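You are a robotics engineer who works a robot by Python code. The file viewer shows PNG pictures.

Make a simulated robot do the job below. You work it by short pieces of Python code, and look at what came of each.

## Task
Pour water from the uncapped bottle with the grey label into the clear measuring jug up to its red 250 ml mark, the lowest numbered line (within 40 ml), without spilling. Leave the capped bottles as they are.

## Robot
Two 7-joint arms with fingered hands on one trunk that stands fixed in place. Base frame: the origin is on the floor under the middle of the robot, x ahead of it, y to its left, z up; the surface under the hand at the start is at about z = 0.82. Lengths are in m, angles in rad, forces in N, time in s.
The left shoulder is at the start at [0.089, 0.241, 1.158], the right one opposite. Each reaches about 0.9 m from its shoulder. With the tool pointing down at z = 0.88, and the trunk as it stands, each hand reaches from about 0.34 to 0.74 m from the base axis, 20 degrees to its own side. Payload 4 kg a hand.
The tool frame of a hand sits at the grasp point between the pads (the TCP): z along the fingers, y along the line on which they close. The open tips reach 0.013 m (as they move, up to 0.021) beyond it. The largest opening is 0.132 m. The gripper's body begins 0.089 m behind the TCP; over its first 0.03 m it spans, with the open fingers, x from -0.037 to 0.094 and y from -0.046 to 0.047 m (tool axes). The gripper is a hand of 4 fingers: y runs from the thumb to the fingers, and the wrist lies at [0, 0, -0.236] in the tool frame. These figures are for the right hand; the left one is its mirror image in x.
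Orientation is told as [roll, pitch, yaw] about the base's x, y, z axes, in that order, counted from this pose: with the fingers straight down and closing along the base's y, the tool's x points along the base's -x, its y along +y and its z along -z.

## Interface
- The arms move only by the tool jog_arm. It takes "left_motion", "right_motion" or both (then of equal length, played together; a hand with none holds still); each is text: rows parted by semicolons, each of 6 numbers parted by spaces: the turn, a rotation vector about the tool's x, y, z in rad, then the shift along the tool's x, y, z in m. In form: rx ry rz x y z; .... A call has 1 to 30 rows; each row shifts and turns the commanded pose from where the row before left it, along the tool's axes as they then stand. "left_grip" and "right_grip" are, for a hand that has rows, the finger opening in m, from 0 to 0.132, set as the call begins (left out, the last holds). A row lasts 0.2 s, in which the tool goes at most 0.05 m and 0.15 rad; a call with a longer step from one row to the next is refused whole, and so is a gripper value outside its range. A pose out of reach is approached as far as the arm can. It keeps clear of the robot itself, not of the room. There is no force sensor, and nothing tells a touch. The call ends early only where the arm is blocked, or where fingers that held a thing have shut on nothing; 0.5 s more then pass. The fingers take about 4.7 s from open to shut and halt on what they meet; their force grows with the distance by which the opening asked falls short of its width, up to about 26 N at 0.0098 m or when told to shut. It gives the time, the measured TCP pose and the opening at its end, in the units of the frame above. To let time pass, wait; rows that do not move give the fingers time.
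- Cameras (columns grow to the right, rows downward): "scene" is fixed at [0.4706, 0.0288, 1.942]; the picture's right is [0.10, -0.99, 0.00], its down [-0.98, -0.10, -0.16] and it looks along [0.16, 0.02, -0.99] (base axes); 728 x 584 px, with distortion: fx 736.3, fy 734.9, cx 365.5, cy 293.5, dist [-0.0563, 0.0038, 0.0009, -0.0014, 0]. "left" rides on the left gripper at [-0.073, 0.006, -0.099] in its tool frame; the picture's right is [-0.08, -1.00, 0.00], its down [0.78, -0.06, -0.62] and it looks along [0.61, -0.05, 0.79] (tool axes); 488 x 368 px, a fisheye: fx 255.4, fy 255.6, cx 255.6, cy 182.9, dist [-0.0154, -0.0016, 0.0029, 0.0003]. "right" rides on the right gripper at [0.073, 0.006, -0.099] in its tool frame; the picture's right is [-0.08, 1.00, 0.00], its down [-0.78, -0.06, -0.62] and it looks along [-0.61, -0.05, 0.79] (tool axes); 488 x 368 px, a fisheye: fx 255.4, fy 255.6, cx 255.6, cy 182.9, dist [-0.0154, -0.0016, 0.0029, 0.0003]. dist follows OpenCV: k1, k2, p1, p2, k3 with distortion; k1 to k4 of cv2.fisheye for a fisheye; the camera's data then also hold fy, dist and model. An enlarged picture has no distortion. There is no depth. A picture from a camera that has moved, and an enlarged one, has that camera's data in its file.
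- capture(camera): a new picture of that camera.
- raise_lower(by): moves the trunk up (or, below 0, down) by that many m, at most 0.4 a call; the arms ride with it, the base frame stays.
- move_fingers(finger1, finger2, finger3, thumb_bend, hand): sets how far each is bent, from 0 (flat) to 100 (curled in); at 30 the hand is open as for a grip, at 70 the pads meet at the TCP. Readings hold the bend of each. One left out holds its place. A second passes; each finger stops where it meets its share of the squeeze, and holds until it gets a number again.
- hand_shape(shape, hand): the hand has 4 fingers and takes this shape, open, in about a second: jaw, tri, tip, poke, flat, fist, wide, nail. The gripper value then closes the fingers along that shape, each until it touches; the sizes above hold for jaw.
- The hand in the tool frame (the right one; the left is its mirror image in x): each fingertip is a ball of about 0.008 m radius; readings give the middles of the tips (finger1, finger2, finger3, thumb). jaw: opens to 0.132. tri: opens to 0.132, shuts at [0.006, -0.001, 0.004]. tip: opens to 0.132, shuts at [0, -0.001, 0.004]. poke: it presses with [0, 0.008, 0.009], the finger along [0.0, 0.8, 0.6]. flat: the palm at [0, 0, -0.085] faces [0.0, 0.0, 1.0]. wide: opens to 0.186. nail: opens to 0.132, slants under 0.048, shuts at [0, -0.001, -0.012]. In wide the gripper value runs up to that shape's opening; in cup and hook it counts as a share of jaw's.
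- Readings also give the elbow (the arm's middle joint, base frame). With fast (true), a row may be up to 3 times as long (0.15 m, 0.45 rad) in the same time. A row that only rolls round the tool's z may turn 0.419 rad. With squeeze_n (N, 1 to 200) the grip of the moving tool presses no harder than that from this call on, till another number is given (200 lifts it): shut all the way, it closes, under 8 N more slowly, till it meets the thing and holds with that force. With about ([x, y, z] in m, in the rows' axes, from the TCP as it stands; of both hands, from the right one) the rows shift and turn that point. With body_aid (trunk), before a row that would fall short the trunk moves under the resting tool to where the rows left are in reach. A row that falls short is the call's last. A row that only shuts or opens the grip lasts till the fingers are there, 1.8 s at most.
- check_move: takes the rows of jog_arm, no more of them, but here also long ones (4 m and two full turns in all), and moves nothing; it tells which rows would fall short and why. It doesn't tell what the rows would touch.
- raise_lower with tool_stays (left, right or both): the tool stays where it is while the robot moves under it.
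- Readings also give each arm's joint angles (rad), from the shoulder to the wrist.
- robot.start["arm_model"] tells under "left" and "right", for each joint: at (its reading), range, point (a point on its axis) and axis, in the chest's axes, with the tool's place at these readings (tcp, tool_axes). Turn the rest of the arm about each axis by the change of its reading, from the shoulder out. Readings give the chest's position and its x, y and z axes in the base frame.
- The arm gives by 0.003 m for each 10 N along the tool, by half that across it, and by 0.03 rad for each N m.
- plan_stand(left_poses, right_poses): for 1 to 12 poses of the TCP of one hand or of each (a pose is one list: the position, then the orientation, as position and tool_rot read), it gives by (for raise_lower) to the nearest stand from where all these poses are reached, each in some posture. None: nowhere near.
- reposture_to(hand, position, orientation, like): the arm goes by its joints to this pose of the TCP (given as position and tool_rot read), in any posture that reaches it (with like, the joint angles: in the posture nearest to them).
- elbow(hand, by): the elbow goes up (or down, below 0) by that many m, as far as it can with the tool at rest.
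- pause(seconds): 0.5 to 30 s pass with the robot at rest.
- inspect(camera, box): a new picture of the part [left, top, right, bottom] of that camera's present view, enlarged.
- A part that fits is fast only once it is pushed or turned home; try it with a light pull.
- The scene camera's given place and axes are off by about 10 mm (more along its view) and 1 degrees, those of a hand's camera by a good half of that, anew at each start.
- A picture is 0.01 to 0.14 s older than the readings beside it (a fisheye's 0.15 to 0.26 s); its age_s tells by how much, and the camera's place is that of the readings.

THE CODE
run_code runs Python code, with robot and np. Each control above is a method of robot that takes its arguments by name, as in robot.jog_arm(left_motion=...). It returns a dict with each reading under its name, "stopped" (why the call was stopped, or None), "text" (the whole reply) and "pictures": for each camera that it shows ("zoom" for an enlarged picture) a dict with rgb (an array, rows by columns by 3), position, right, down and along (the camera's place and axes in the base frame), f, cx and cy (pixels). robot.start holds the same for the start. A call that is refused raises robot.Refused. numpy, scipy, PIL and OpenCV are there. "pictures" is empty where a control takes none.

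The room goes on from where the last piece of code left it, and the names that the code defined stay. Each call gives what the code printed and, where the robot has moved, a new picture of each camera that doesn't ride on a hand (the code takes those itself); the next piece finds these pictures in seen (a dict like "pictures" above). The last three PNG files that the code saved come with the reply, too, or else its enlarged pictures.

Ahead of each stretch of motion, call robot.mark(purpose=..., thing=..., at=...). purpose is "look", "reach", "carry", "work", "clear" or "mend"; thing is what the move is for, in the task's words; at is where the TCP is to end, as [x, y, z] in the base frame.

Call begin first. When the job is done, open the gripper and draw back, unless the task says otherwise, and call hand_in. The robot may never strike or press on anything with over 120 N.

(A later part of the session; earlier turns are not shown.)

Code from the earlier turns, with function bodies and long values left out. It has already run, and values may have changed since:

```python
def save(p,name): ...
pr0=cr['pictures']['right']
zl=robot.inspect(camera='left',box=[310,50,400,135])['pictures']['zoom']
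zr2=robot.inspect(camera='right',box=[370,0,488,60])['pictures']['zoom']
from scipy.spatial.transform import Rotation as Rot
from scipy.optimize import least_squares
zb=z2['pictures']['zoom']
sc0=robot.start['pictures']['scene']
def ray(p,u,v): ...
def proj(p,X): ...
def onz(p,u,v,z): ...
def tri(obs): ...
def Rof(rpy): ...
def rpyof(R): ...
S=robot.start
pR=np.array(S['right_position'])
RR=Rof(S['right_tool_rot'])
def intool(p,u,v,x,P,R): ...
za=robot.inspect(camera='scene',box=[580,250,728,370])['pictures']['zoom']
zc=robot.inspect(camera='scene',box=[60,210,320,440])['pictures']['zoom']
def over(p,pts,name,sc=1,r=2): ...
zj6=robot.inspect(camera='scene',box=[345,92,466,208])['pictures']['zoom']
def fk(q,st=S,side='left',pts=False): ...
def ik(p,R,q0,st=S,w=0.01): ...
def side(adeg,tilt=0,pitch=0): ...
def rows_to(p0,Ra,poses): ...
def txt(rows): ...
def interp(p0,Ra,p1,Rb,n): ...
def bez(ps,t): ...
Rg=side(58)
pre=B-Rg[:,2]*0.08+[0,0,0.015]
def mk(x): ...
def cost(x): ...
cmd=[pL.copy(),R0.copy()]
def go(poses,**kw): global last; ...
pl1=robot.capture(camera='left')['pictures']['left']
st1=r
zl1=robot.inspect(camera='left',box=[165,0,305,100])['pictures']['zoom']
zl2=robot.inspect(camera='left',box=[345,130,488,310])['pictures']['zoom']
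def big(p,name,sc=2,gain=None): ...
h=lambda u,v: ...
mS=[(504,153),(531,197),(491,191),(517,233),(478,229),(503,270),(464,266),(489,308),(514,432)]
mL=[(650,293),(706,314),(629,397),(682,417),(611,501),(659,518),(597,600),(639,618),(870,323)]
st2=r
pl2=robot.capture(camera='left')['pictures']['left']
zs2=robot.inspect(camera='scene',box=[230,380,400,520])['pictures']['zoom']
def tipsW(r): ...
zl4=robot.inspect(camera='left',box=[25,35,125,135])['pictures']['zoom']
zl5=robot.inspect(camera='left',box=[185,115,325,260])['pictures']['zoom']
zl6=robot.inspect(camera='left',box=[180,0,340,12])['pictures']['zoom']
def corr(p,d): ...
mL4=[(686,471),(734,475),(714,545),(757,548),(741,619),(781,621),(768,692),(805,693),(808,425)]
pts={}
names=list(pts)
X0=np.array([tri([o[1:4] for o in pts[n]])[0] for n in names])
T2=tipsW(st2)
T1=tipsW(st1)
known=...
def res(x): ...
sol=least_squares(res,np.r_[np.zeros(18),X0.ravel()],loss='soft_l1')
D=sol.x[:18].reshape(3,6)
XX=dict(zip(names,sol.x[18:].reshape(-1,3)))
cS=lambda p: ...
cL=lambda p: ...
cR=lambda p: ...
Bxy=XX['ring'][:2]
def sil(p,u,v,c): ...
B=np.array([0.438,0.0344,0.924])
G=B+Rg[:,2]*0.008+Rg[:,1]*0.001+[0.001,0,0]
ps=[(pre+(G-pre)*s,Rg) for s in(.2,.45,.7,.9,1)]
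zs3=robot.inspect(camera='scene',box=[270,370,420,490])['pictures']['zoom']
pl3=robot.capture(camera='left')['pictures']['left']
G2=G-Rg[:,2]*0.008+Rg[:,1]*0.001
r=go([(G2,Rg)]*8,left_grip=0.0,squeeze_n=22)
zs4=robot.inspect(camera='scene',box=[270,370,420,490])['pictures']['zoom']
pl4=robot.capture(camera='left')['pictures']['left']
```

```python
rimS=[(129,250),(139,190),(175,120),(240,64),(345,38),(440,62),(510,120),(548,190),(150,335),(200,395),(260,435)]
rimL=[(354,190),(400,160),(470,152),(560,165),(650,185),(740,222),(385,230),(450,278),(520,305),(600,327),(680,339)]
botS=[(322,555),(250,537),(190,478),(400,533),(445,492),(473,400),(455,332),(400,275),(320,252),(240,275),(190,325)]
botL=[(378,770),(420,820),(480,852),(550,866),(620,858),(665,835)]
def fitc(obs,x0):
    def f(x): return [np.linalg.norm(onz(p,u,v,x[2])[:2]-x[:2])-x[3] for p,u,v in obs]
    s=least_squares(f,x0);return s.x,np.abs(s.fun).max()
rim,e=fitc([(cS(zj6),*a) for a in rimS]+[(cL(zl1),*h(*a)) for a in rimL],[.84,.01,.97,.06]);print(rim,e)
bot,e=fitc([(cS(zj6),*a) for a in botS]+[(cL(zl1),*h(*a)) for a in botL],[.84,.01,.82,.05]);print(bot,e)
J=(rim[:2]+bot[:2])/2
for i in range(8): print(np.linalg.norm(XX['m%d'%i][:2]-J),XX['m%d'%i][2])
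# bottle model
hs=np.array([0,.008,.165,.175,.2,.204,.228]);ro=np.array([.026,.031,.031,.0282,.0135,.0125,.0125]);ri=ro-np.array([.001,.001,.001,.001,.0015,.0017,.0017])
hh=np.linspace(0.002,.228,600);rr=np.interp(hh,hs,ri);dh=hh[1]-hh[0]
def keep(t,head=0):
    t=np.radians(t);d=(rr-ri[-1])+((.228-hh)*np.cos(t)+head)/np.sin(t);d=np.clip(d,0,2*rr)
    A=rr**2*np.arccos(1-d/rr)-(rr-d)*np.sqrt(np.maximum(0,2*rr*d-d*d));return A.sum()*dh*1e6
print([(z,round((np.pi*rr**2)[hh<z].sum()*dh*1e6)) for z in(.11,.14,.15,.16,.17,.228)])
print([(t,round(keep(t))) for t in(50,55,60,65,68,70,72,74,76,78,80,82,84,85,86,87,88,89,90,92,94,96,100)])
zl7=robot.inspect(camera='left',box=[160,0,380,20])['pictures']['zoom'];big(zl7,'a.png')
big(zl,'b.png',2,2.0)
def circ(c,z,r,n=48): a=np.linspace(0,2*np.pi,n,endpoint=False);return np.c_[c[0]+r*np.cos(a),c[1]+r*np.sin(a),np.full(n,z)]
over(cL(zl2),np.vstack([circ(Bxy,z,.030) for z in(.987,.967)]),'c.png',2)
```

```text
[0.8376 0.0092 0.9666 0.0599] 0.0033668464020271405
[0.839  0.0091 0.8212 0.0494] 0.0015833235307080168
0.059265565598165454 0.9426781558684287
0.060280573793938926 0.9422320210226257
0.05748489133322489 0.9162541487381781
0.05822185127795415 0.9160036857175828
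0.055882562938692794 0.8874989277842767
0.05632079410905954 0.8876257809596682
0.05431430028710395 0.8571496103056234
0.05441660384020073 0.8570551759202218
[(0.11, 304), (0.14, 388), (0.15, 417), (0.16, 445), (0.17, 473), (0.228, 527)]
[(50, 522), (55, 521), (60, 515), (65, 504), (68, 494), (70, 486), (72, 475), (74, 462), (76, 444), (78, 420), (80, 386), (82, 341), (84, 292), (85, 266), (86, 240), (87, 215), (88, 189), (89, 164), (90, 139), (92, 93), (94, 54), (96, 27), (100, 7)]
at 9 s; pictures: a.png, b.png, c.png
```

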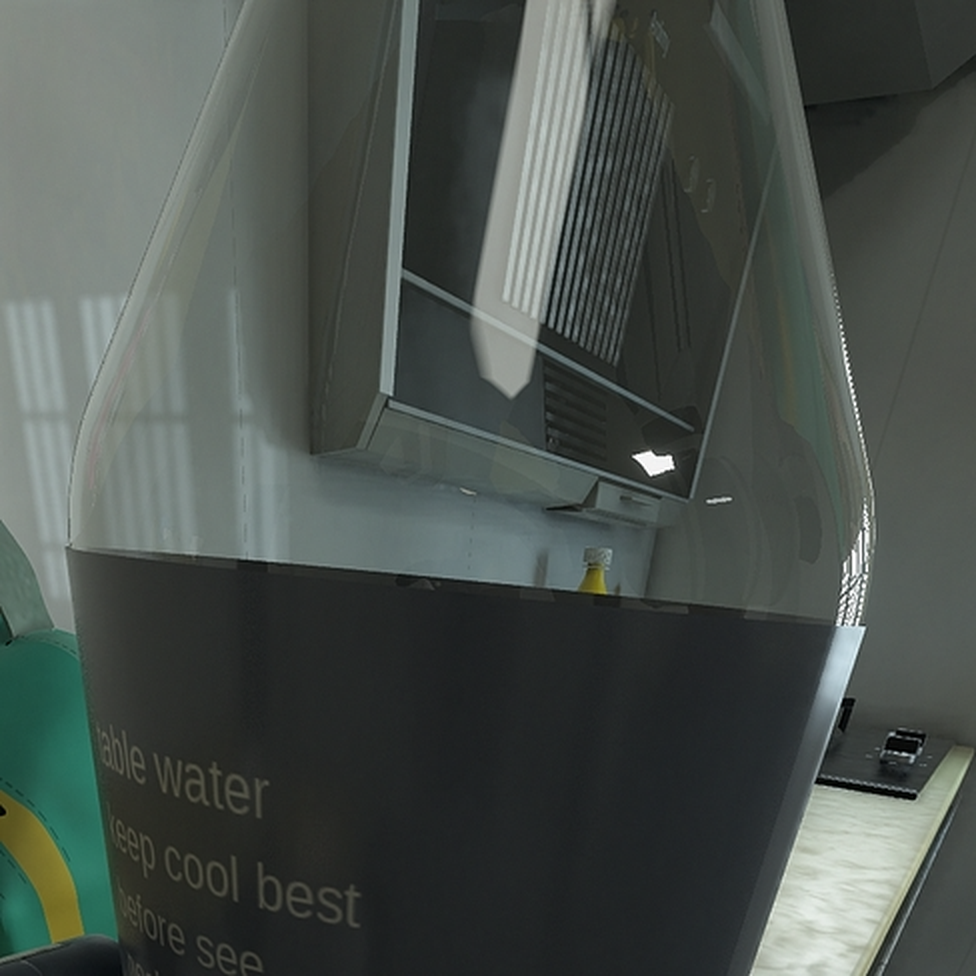

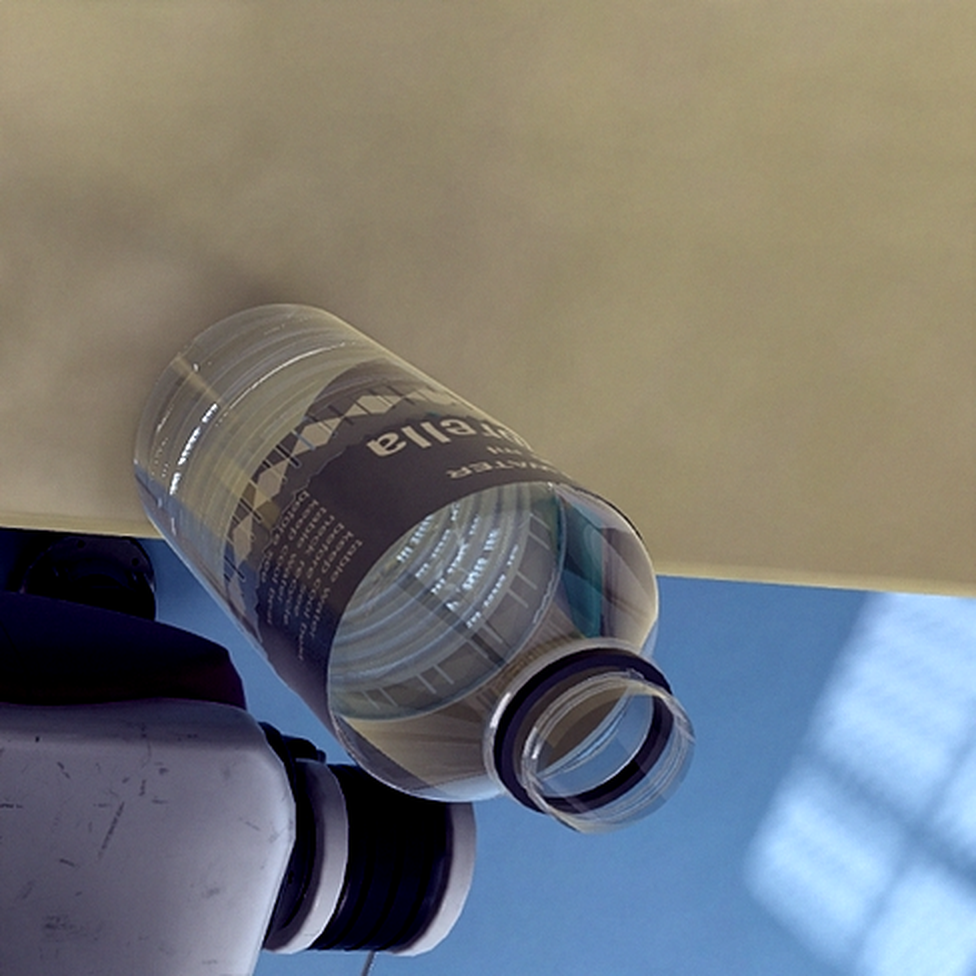

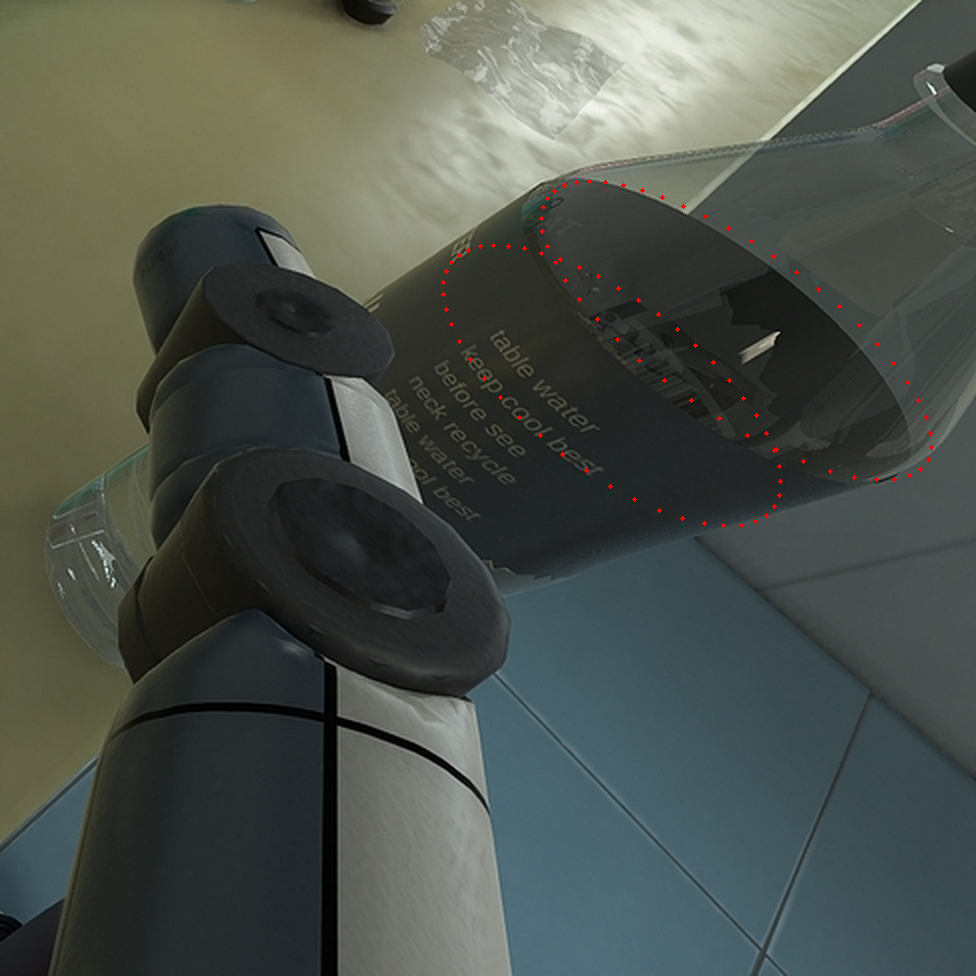

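```python
for u,v in((510,668),(560,560),(420,717)):
    zs_=np.linspace(.94,.99,51);d=[abs(np.linalg.norm(onz(cL(zl),*h(u,v),z)[:2]-Bxy)-.030) for z in zs_];print('water z',zs_[int(np.argmin(d))])
Lp=np.array([-0.125,-0.0148,0.0]);RZ=0.967
def lipat(t): return np.array([J[0],J[1]+np.interp(t,[0,60,74,100],[.16,.042,.025,.025]),RZ+np.interp(t,[0,60,78,90,100],[.15,.05,.03,.022,.02])])
YAW=0
def pourpose(t):
    R=side(YAW,t);return lipat(t)-R@Lp,R
bpts=np.array([[-0.125+(.228-hq),-0.0038+rq*np.cos(a),rq*np.sin(a)] for hq,rq in zip(np.linspace(0,.228,58),np.interp(np.linspace(0,.228,58),hs,ro)) for a in np.linspace(0,2*np.pi,24,endpoint=False)])
jpts=np.vstack([circ(J,z,np.interp(z,[.82,RZ],[.05,.061]),90) for z in np.linspace(.82,RZ,12)]+[[[J[0]+r*.67,J[1]+r*.74,.962] for r in np.linspace(.06,.105,8)]])
from scipy.spatial import cKDTree
jt=cKDTree(jpts)
sm=lambda s:(lambda x:x*x*(3-2*x))(np.clip(s,0,1))
Pe,Re=pourpose(60);print(Pe)
N=28;carry=[]
for k in range(1,N+1):
    s=sm(k/N)
    p=bez([G2,G2+[0.0,0,0.11],[0.66,0.12,1.01],Pe],s)
    carry.append((p,side(58*(1-sm((k-2)/(N-5))),60*sm((k-12)/(N-12)))))
for p,R in carry+[pourpose(t) for t in(66,72,75,78,82,86,90,94)]:
    W=p+bpts@R.T;print(p,round(jt.query(W)[0].min(),4),round(W[:,2].min(),3))
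rows=rows_to(cmd[0],cmd[1],carry);print(np.linalg.norm(rows[:,:3],axis=1).max(),np.linalg.norm(rows[:,3:],axis=1).max())
print(robot.check_move(left_motion=txt(rows_to(cmd[0],cmd[1],carry+[pourpose(80),pourpose(98)])))['text'])
```

```text
water z 0.95
water z 0.945
water z 0.951
[0.8383 0.1668 0.9673]
[0.4407 0.0355 0.9252] 0.3097 0.822
[0.4408 0.0355 0.9287] 0.3096 0.826
[0.4414 0.0357 0.9341] 0.3091 0.831
[0.4427 0.0362 0.9411] 0.3078 0.838
[0.4452 0.0372 0.949 ] 0.3053 0.846
[0.4494 0.0388 0.9576] 0.301 0.855
[0.4558 0.0412 0.9662] 0.2946 0.863
[0.4645 0.0445 0.9745] 0.2861 0.872
[0.476  0.0487 0.9822] 0.2751 0.879
[0.4902 0.054  0.9889] 0.2613 0.886
[0.5071 0.0602 0.9944] 0.2449 0.891
[0.5267 0.0673 0.9986] 0.2267 0.896
[0.5487 0.0751 1.0015] 0.2062 0.898
[0.5726 0.0836 1.0029] 0.1844 0.899
[0.5981 0.0924 1.0031] 0.1624 0.898
[0.6246 0.1015 1.002 ] 0.141 0.896
[0.6515 0.1105 0.9999] 0.1212 0.893
[0.6783 0.1193 0.997 ] 0.1037 0.89
[0.7045 0.1277 0.9935] 0.0876 0.887
[0.7294 0.1355 0.9896] 0.0733 0.886
[0.7527 0.1426 0.9855] 0.0606 0.884
[0.7738 0.1489 0.9815] 0.0486 0.884
[0.7925 0.1543 0.9776] 0.0385 0.885
[0.8083 0.1587 0.9742] 0.0304 0.886
[0.8211 0.1622 0.9714] 0.0257 0.887
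[0.8305 0.1648 0.9692] 0.0223 0.889
[0.8363 0.1663 0.9678] 0.0206 0.889
[0.8383 0.1668 0.9673] 0.0203 0.89
[0.8383 0.1641 0.973 ] 0.0161 0.903
[0.8383 0.1601 0.9791] 0.0115 0.917
[0.8383 0.1587 0.9823] 0.01 0.924
[0.8383 0.1595 0.9855] 0.0103 0.932
[0.8383 0.16   0.9916] 0.0113 0.944
[0.8383 0.1599 0.9977] 0.0122 0.956
[0.8383 0.1592 1.0038] 0.0131 0.969
[0.8383 0.1578 1.0117] 0.0153 0.973
0.10881596775845477 0.02848242201404269
every row is in reach
left fingertips at the last pose, as now bent (base frame): [[0.842, 0.129, 1.05], [0.843, 0.151, 1.053], [0.843, 0.174, 1.056], [0.841, 0.162, 0.978]]
at 9 s; pictures: scene
```

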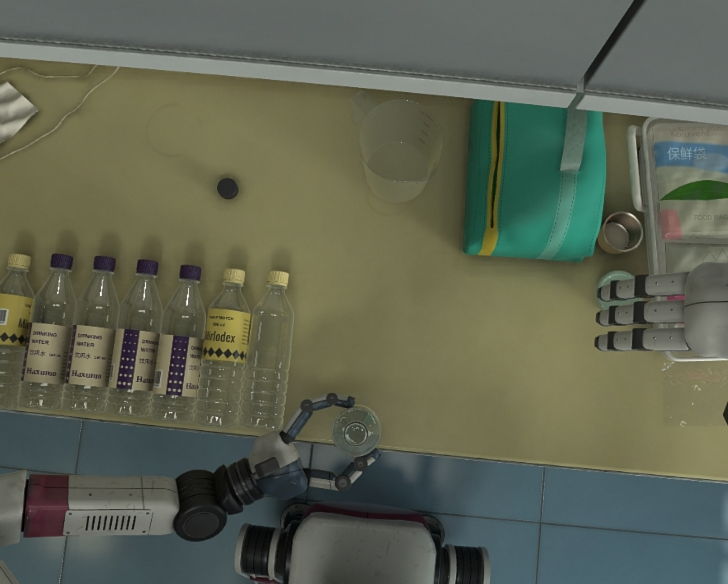

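```python
carry=[]
for k in range(1,N+1):
    s=sm(k/N)
    p=bez([G2,G2+[0.01,0,0.11],[0.67,0.09,1.04],Pe],s)
    carry.append((p,side(58*(1-sm((k-2)/(N-5))),60*sm((k-12)/(N-12)))))
robot.mark(purpose='carry',thing='uncapped bottle with the grey label',at=Pe.tolist())
r=go(carry[:4]);print(r['left_fingertips'])
zs5=robot.inspect(camera='scene',box=[270,370,420,490])['pictures']['zoom']
def Wm(r,P): return np.array(r['left_position'])+np.atleast_2d(P)@Rof(r['left_tool_rot']).T
Mp=np.array([-0.125,-0.0038,0])
over(cS(zs5),np.vstack([tipsW(r),Wm(r,Mp)]),'a.png')
pl5=robot.capture(camera='left')['pictures']['left'];big(pl5,'b.png')
```

```text
t 10.0 stopped None pos [0.4439, 0.0341, 0.9408] err [-0.0003 -0.0019 -0.0005] [0.0003 0.0058 0.0001] open 0.0524 q [1.398, 1.012, 1.068, 2.347, -1.274, 0.644, 0.668] elbow [0.2768, 0.5177, 1.0771]
[[-0.023, 0.0314, 0.0052], [-0.0011, 0.032, 0.0048], [0.0235, 0.032, 0.0051], [-0.0002, -0.0385, 0.0032]]
at 10 s; pictures: scene, a.png, b.png
```

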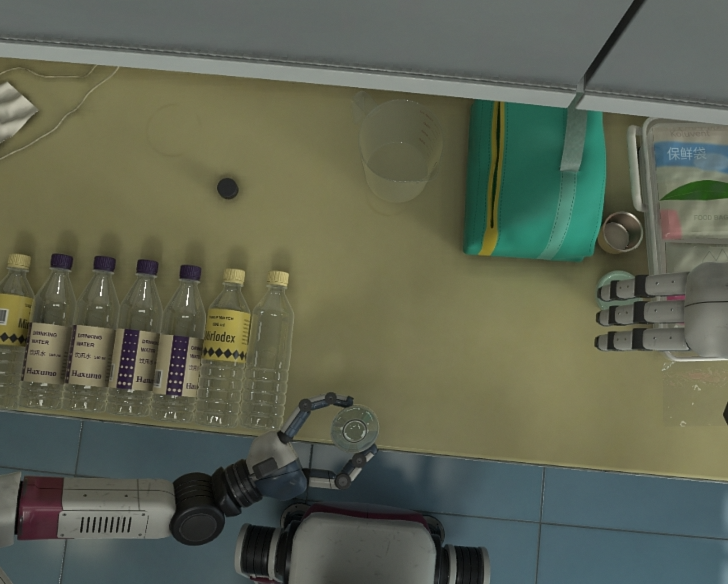

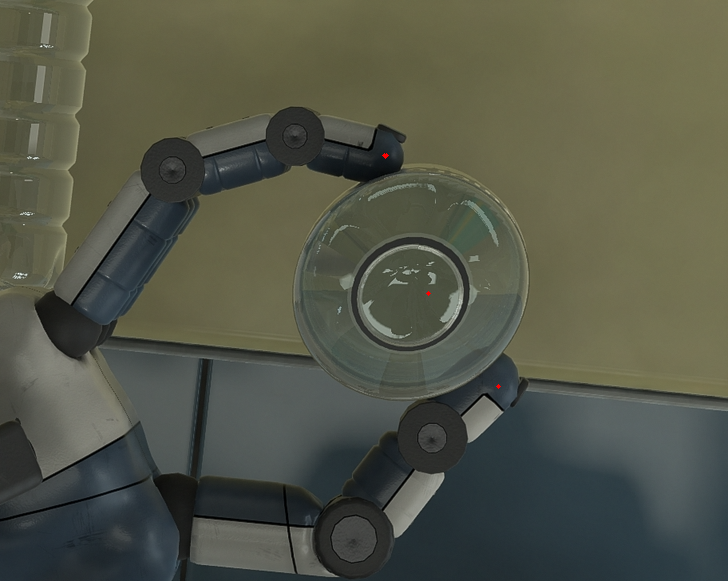

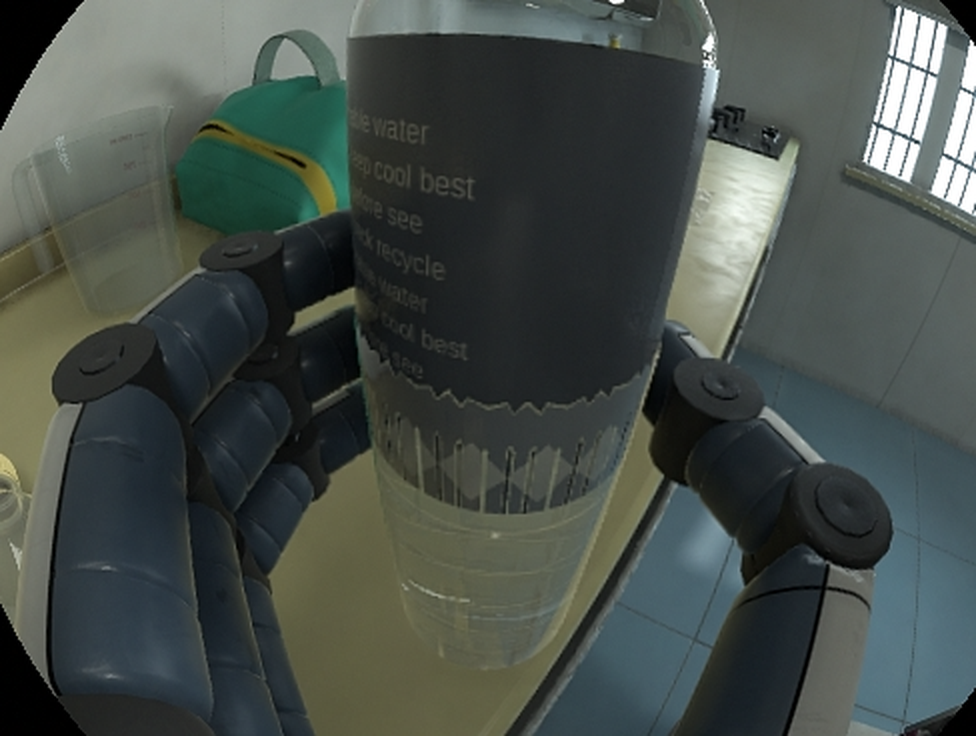

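```python
c=robot.inspect(camera='scene',box=[310,385,400,470]);print(c.keys(),c['text'])
save(c['pictures']['zoom'],'a.png')
c=robot.inspect(camera='right',box=[385,0,470,25]);big(c['pictures']['zoom'],'b.png')
c=robot.capture(camera='left');print(c.keys(),c['text'])
c=robot.inspect(camera='left',box=[130,40,400,350]);big(c['pictures']['zoom'],'c.png')
```

```text
dict_keys(['stopped', 'text', '6.78 times; it has an f, cx and cy of its own', 'pictures']) 6.78 times; it has an f, cx and cy of its own
dict_keys(['stopped', 'text', 'taken', 'pictures']) taken
at 10 s; pictures: a.png, b.png, c.png
```

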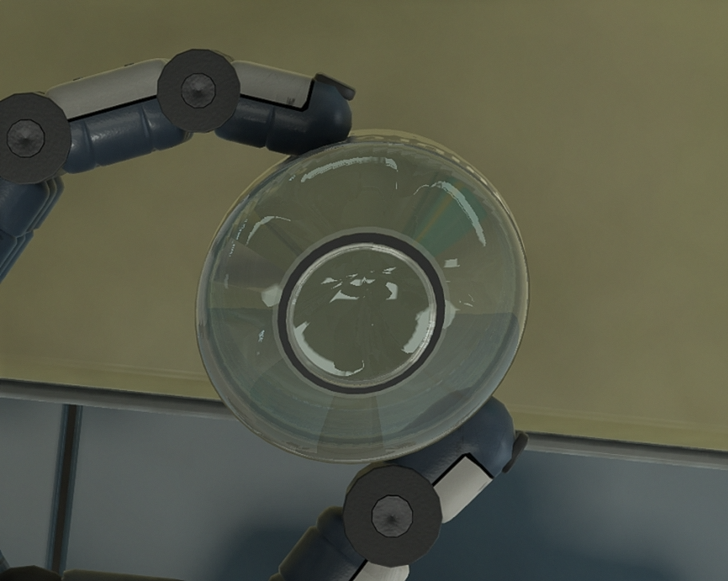

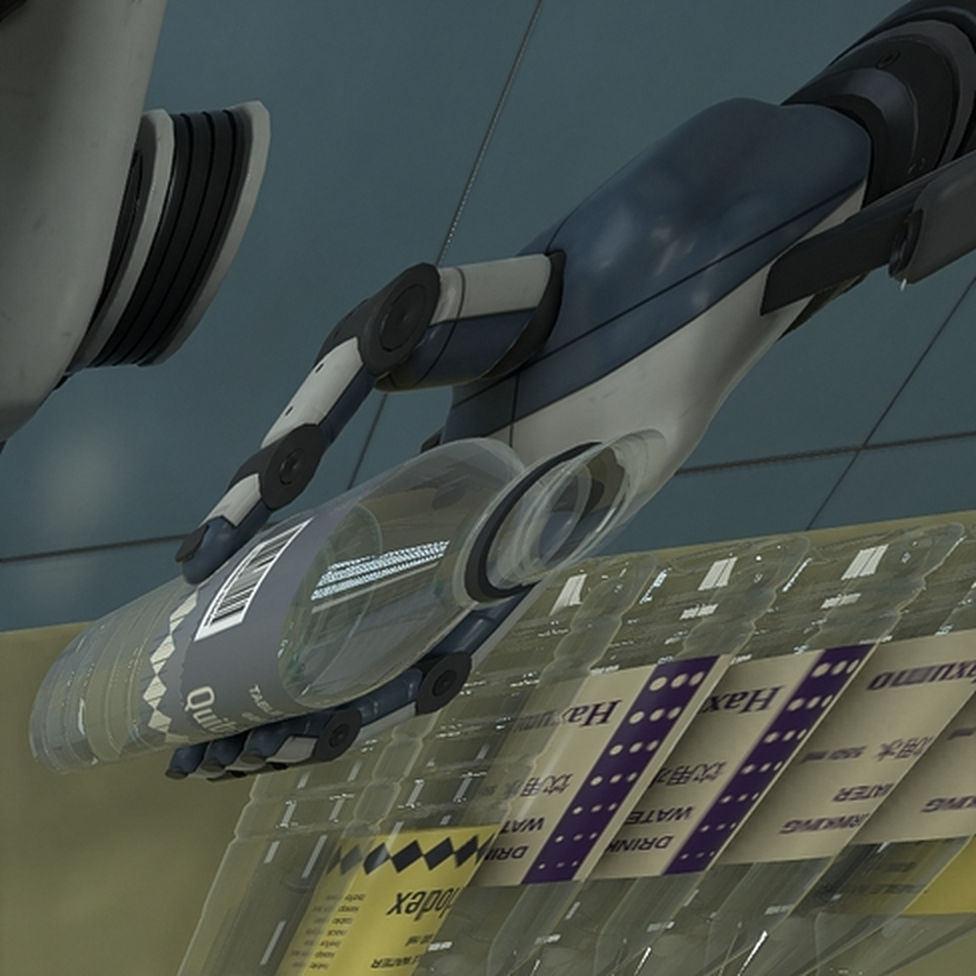

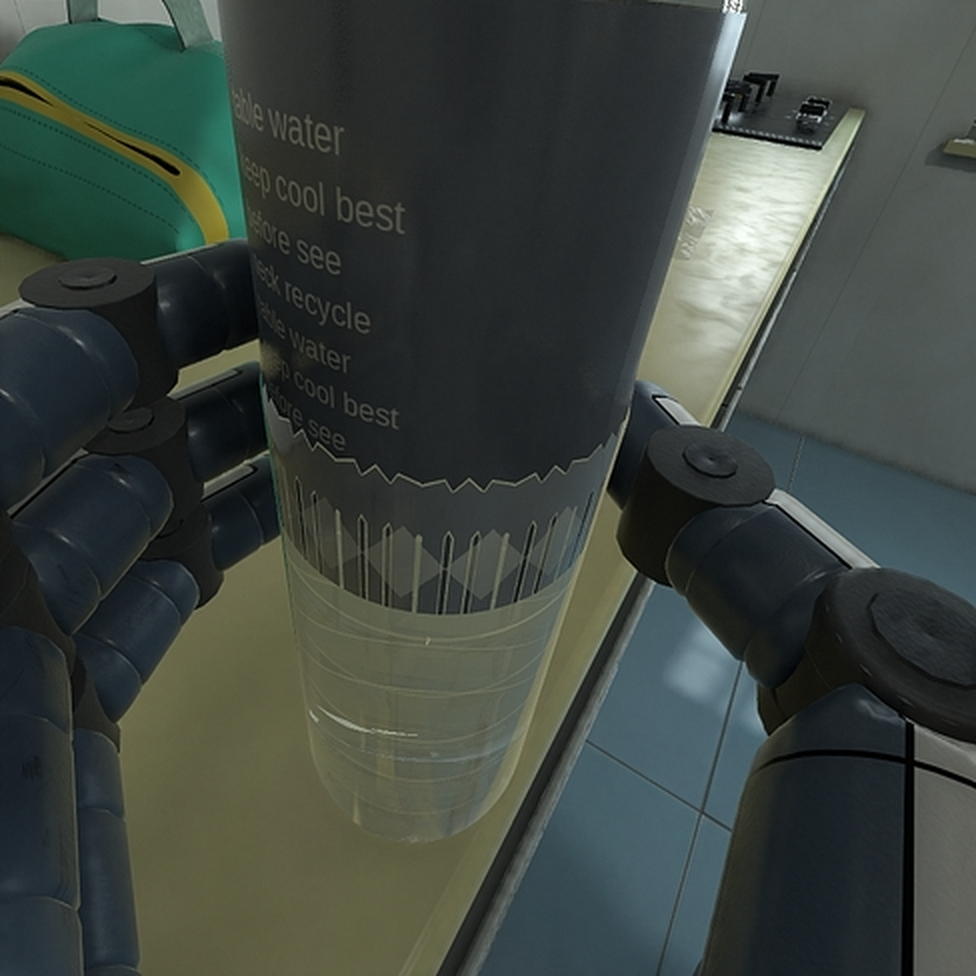

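```python
p0,Ra=cmd[0].copy(),cmd[1].copy();a0=58*(1-sm(2/23))
N=25;carry2=[]
for k in range(1,N+1):
    s=sm(k/N)
    p=bez([p0,p0+[0.03,0.005,0.095],[0.67,0.09,1.04],Pe],s)
    carry2.append((p,side(a0*(1-sm(k/(N-3))),60*sm((k-9)/(N-9)))))
r=go(carry2,left_grip=0.0,squeeze_n=17);print(r['text'])
def look(r,box=[250,70,470,245]):
    z=robot.inspect(camera='scene',box=box)['pictures']['zoom']
    over(cS(z),np.vstack([tipsW(r),Wm(r,Mp),Wm(r,Mp+[.228,0,0])]),'a.png');return z
zs6=look(r)
zr3=robot.inspect(camera='right',box=[340,110,488,230])['pictures']['zoom'];big(zr3,'b.png')
pl6=robot.capture(camera='left')['pictures']['left'];big(pl6,'c.png')
```

```text
t 15.5 stopped None pos [0.837, 0.1676, 0.9663] err [-0.0013  0.0008 -0.001 ] [ 0.0019 -0.0036 -0.0014] open 0.0524 q [1.691, 0.436, 1.021, 1.367, -0.298, 1.025, -0.377] elbow [0.4106, 0.3633, 1.13]
time_s: 15.5
left_position: [0.837, 0.1676, 0.9663]
left_tool_rot: [1.571, -0.525, -1.575]
left_opening: 0.0524
left_shape: jaw
left_bend: [56.0, 56.0, 56.0, 52.0]
left_fingertips: [[-0.023, 0.0314, 0.0052], [0.0004, 0.031, 0.0052], [0.0233, 0.0305, 0.0053], [0.0003, -0.0387, 0.0034]]
left_joint angles: [1.691, 0.436, 1.021, 1.367, -0.298, 1.025, -0.377]
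left_elbow: [0.4106, 0.3633, 1.13]
right_position: [0.5742, -0.2628, 1.267]
right_tool_rot: [0.0, 0.001, 0.001]
right_opening: 0.1321
right_shape: jaw
right_bend: [30.0, 30.0, 30.0, 30.0]
right_fingertips: [[0.023, 0.0738, 0.0052], [0.0002, 0.0743, 0.0053], [-0.0231, 0.0747, 0.0049], [0.0, -0.075, 0.0039]]
right_joint angles: [2.864, 0.119, 0.133, 1.094, -0.162, -1.628, -1.506]
right_elbow: [0.2629, -0.2779, 1.457]
left joints allow a turn about the tool's z of: [3.316, -4.538]
trunk travel left (down, up): [-0.173, 0.179]
chest position: [0.0699, -0.0004, 1.1606]
chest axes: [[0.9881, 0.0, -0.1541], [0.0, 1.0, -0.0001], [0.1541, 0.0001, 0.9881]]
at 16 s; pictures: scene, a.png, b.png, c.png
```

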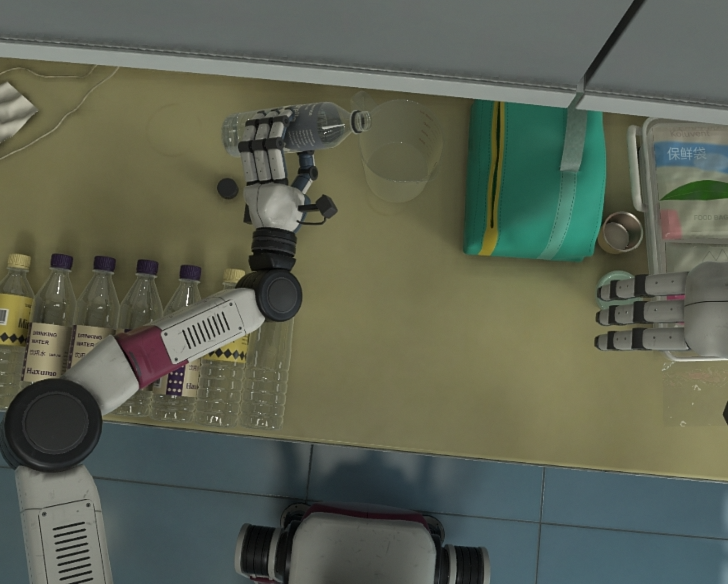

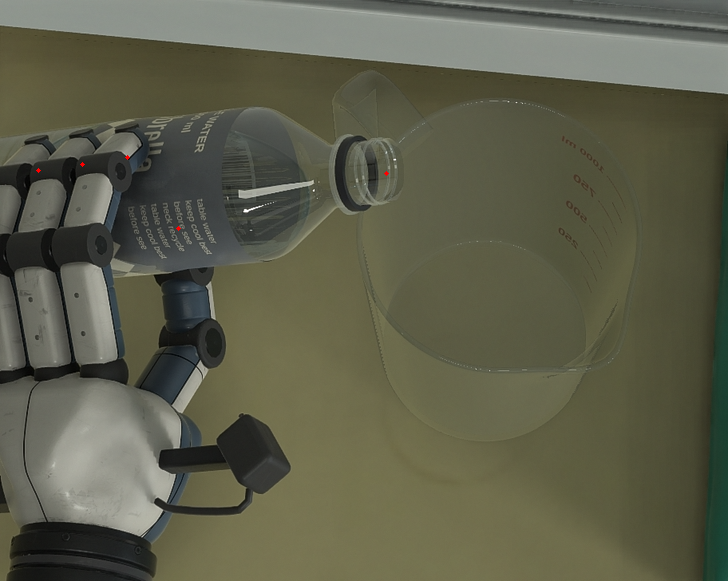

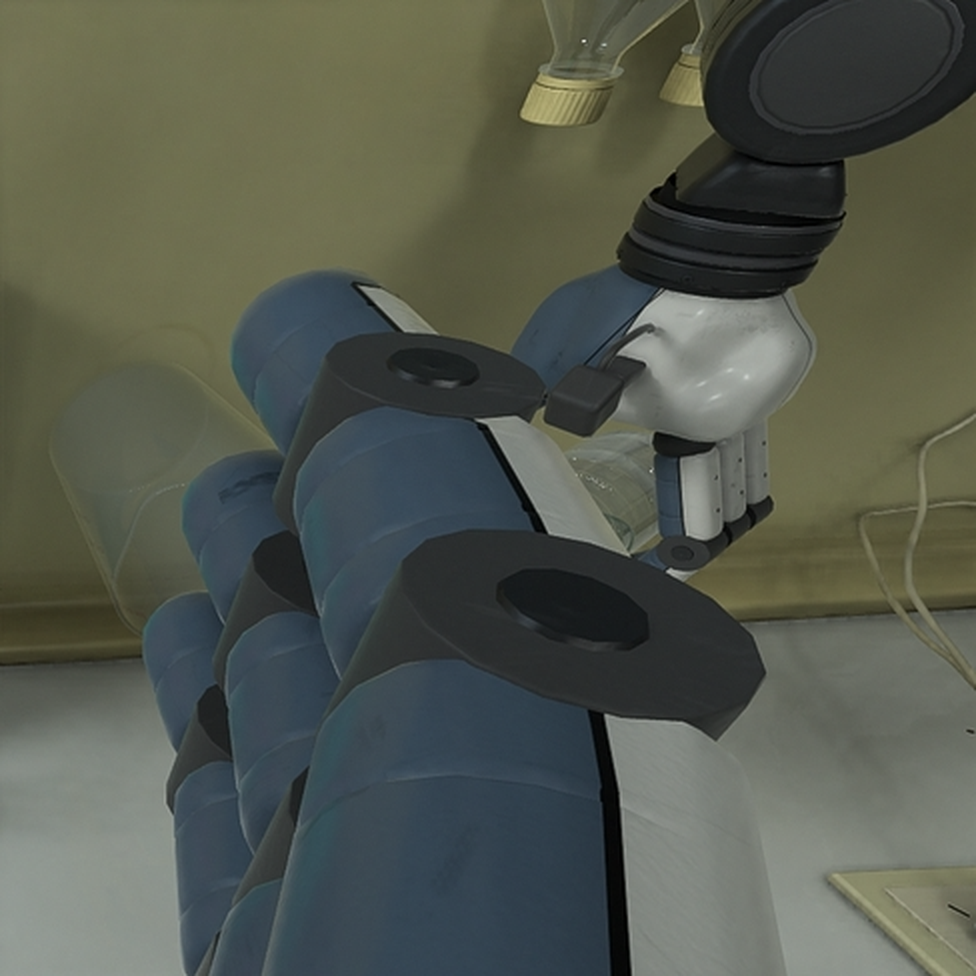

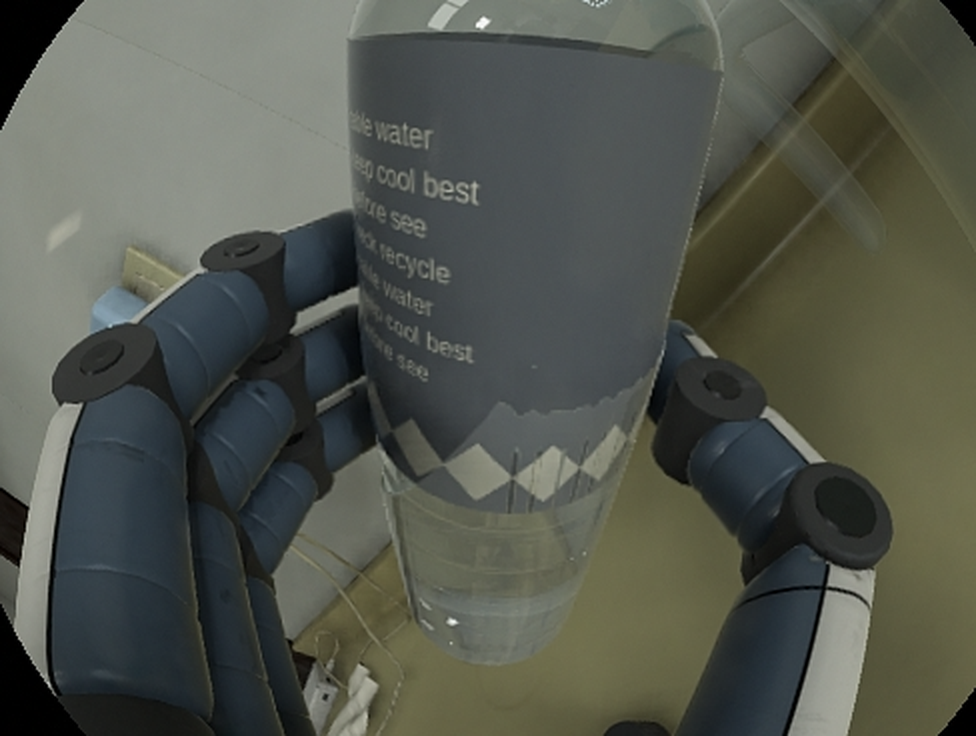

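```python
JB=[345,110,466,206]
def avg(cam,box,n=4):
    ps=[robot.inspect(camera=cam,box=box)['pictures']['zoom'] for _ in range(n)]
    p=dict(ps[0]);p['rgbf']=np.mean([q['rgb'].astype(float) for q in ps],0);p['rgb']=p['rgbf'].round().astype(np.uint8);return p
refS=avg('scene',JB);RB=[345,125,405,185];refR=avg('right',RB)
za1=robot.inspect(camera='left',box=[250,0,488,120])['pictures']['zoom']
over(cL(za1),np.vstack([circ(J,RZ,.06),circ(J,.857,.052)]),'a.png',2)
big(refR,'b.png',2,3);big(refS,'c.png',1,3)
```

```text
at 16 s; pictures: a.png, b.png, c.png
```

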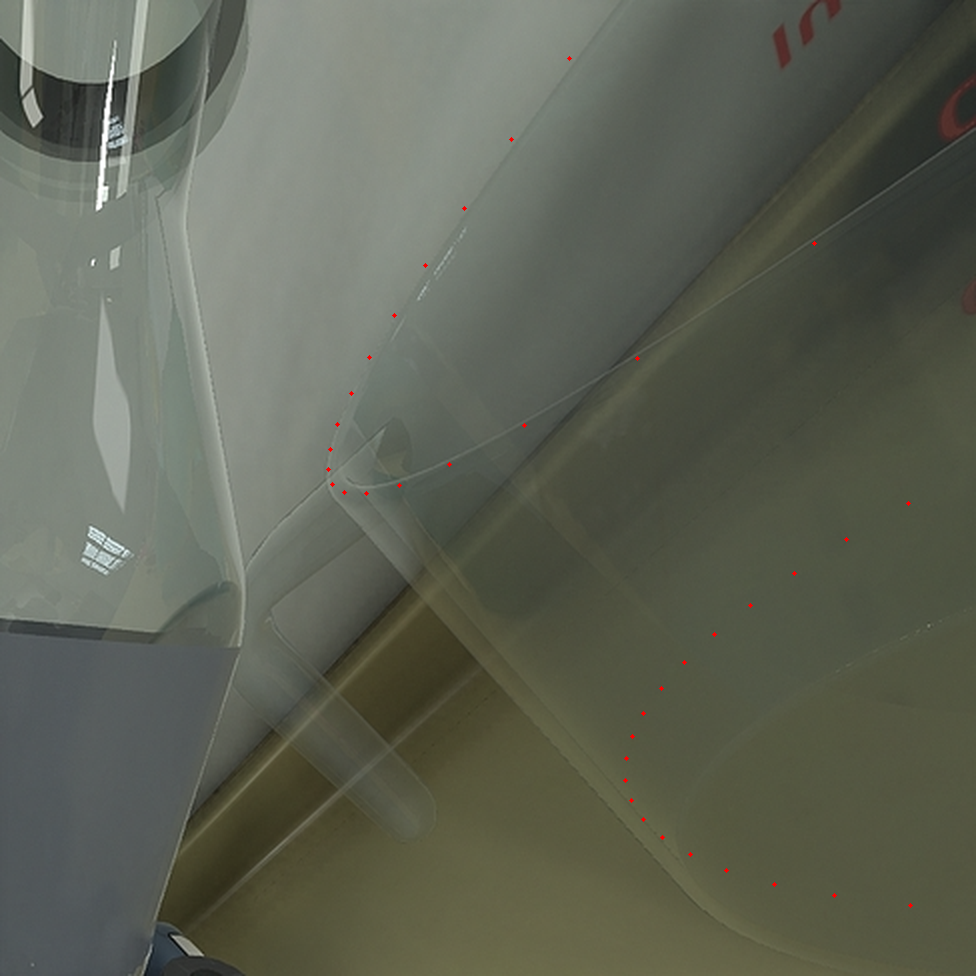

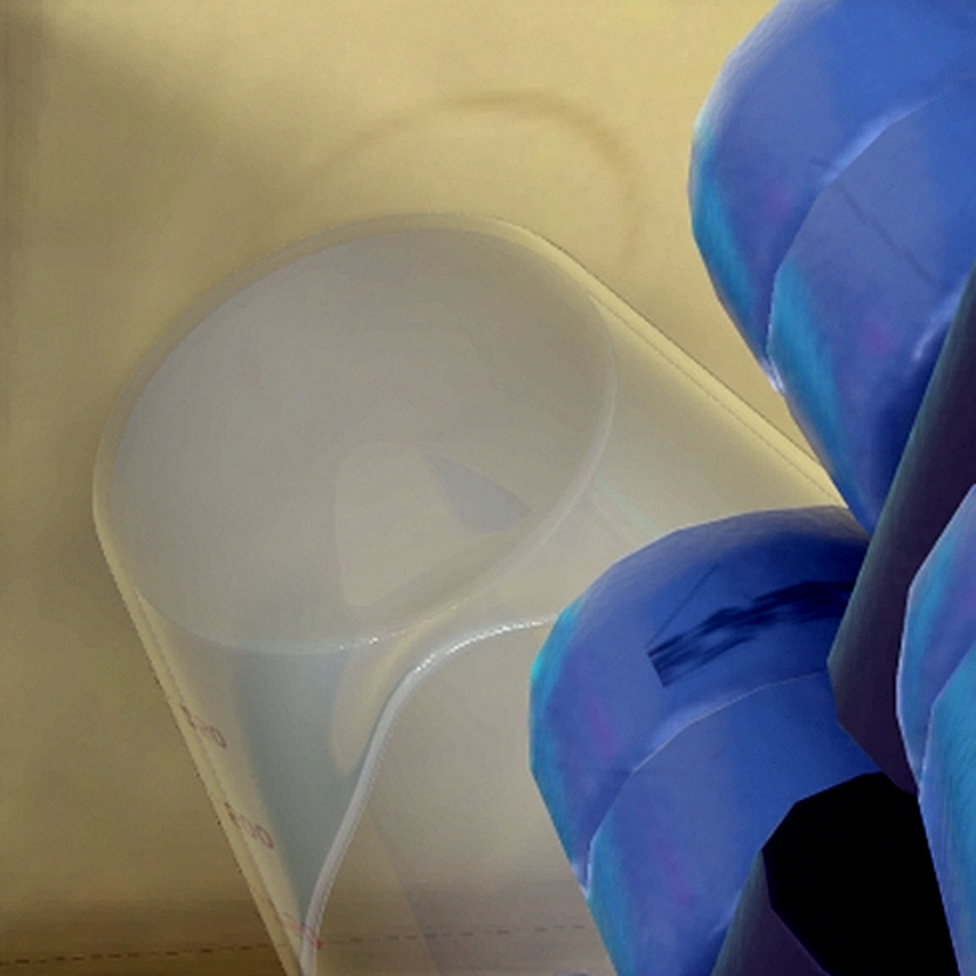

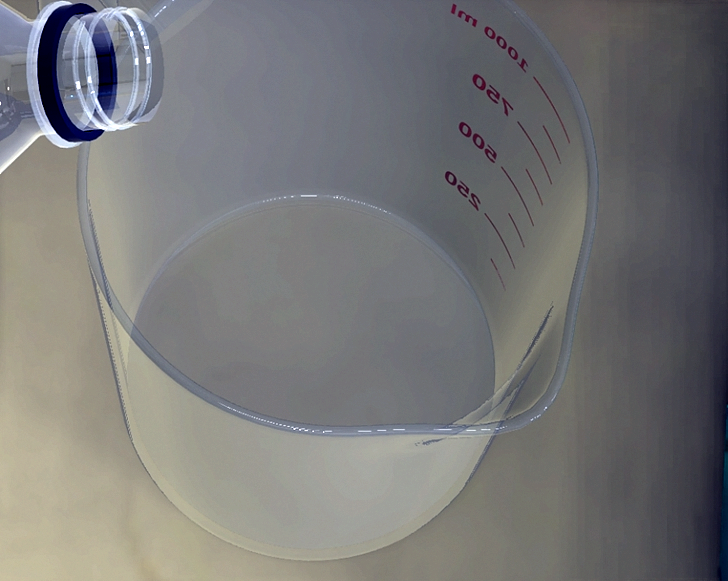

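```python
robot.mark(purpose='work',thing='pour water from the bottle into the measuring jug',at=pourpose(89)[0].tolist())
ts=[61,63,65.5,68,70.5,72.5,74.3,75.7,76.9,78,78.9,79.7,80.4,81,81.6,82.2,82.7,83.2,83.6,84]
r=go([pourpose(t) for t in ts])
def shots(n=1):
    s=avg('scene',JB,n);rr_=avg('right',RB,n);l=robot.inspect(camera='left',box=[250,0,488,120])['pictures']['zoom']
    big(s,'a.png',1,3);big(rr_,'b.png',2,3);big(l,'c.png',2,1.5);return s,rr_,l
s1=shots()
```

```text
t 19.8 stopped None pos [0.8374, 0.16, 0.9936] err [-0.0009 -0.     -0.0011] [ 0.     -0.0022 -0.0013] open 0.0519 q [1.817, 0.394, 0.897, 1.407, -0.194, 1.04, -0.742] elbow [0.4188, 0.3512, 1.1672]
at 20 s; pictures: scene, a.png, b.png, c.png
```

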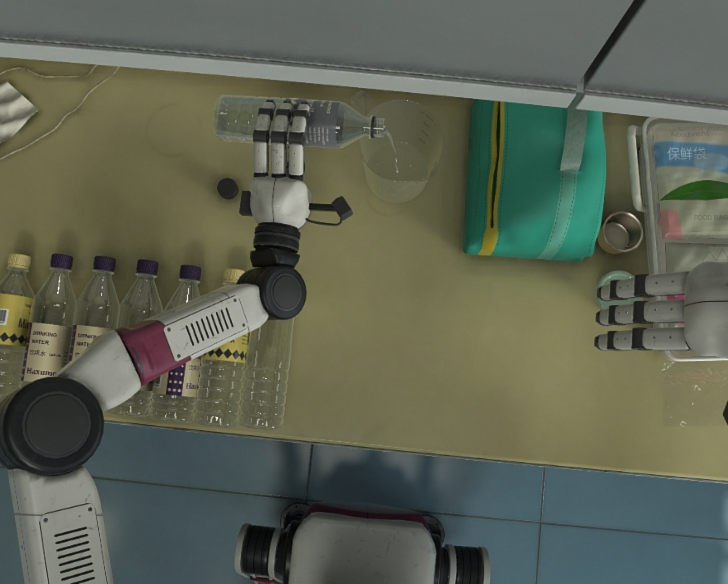

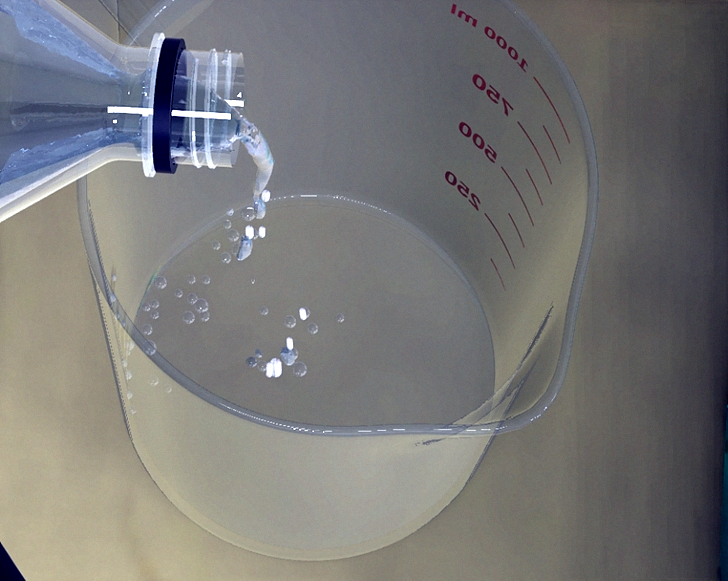

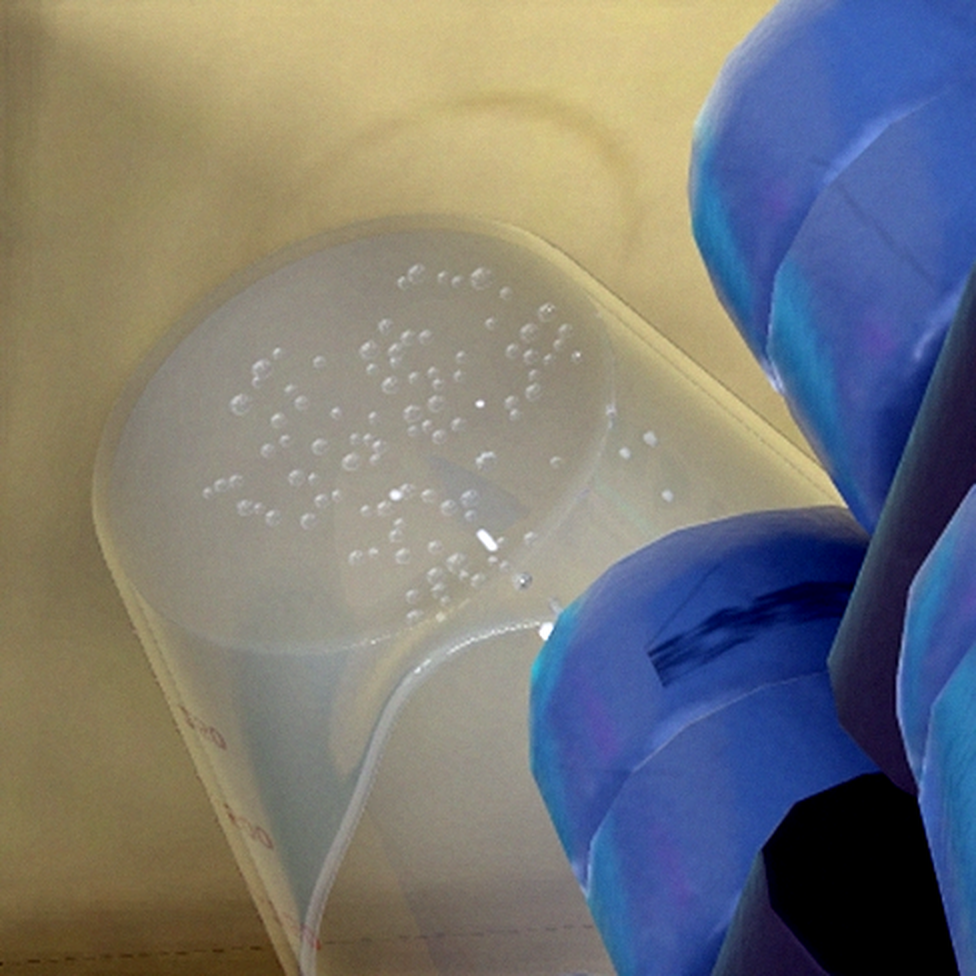

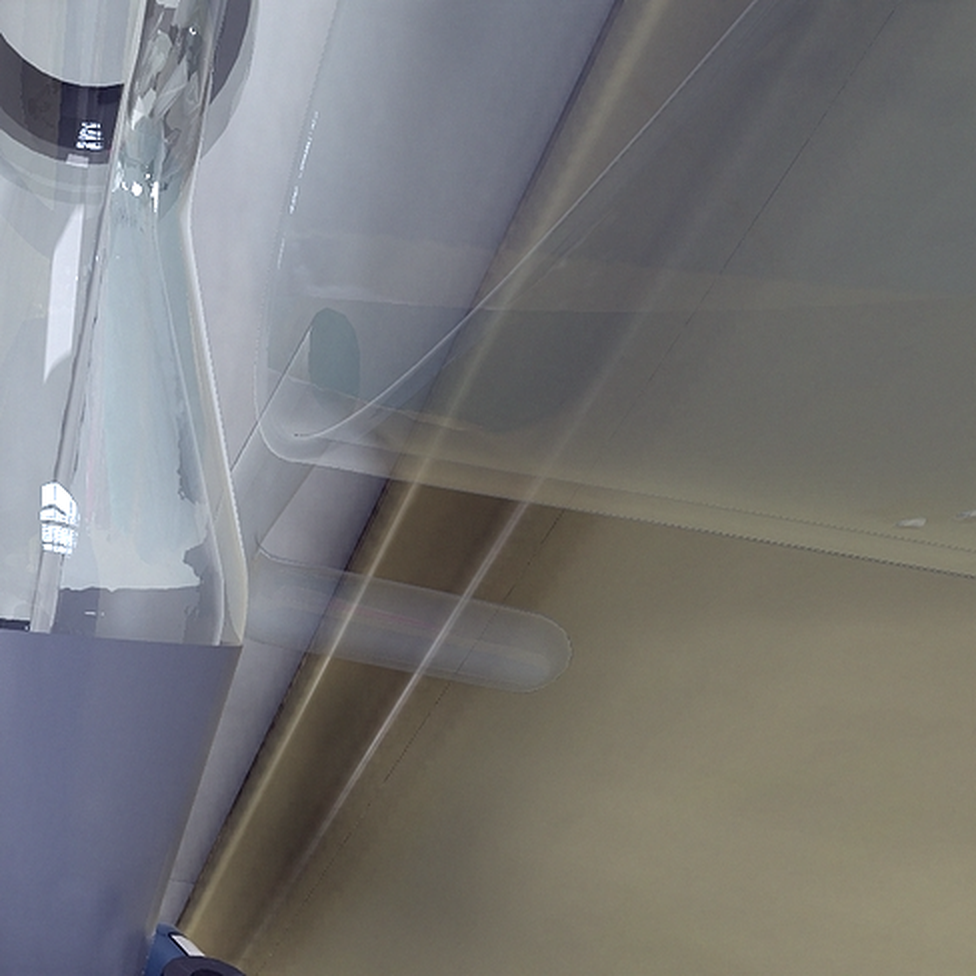

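```python
ts=np.linspace(84,88,16)[1:]
r=go([pourpose(t) for t in ts])
def shots(n=1):
    s=avg('scene',JB,n);rr_=avg('right',RB,n);l=robot.inspect(camera='left',box=[250,0,488,120])['pictures']['zoom']
    big(s,'a.png',1,3);big(rr_,'b.png',2,3);big(l,'c.png',1,1.5);return s,rr_,l
s2=shots()
```

```text
t 26.5 stopped None pos [0.8374, 0.1598, 0.999] err [-0.0009  0.0002 -0.0018] [-0.0022 -0.0012 -0.0001] open 0.0519 q [1.843, 0.384, 0.871, 1.414, -0.176, 1.045, -0.798] elbow [0.4155, 0.3486, 1.1805]
at 27 s; pictures: scene, a.png, b.png, c.png
```

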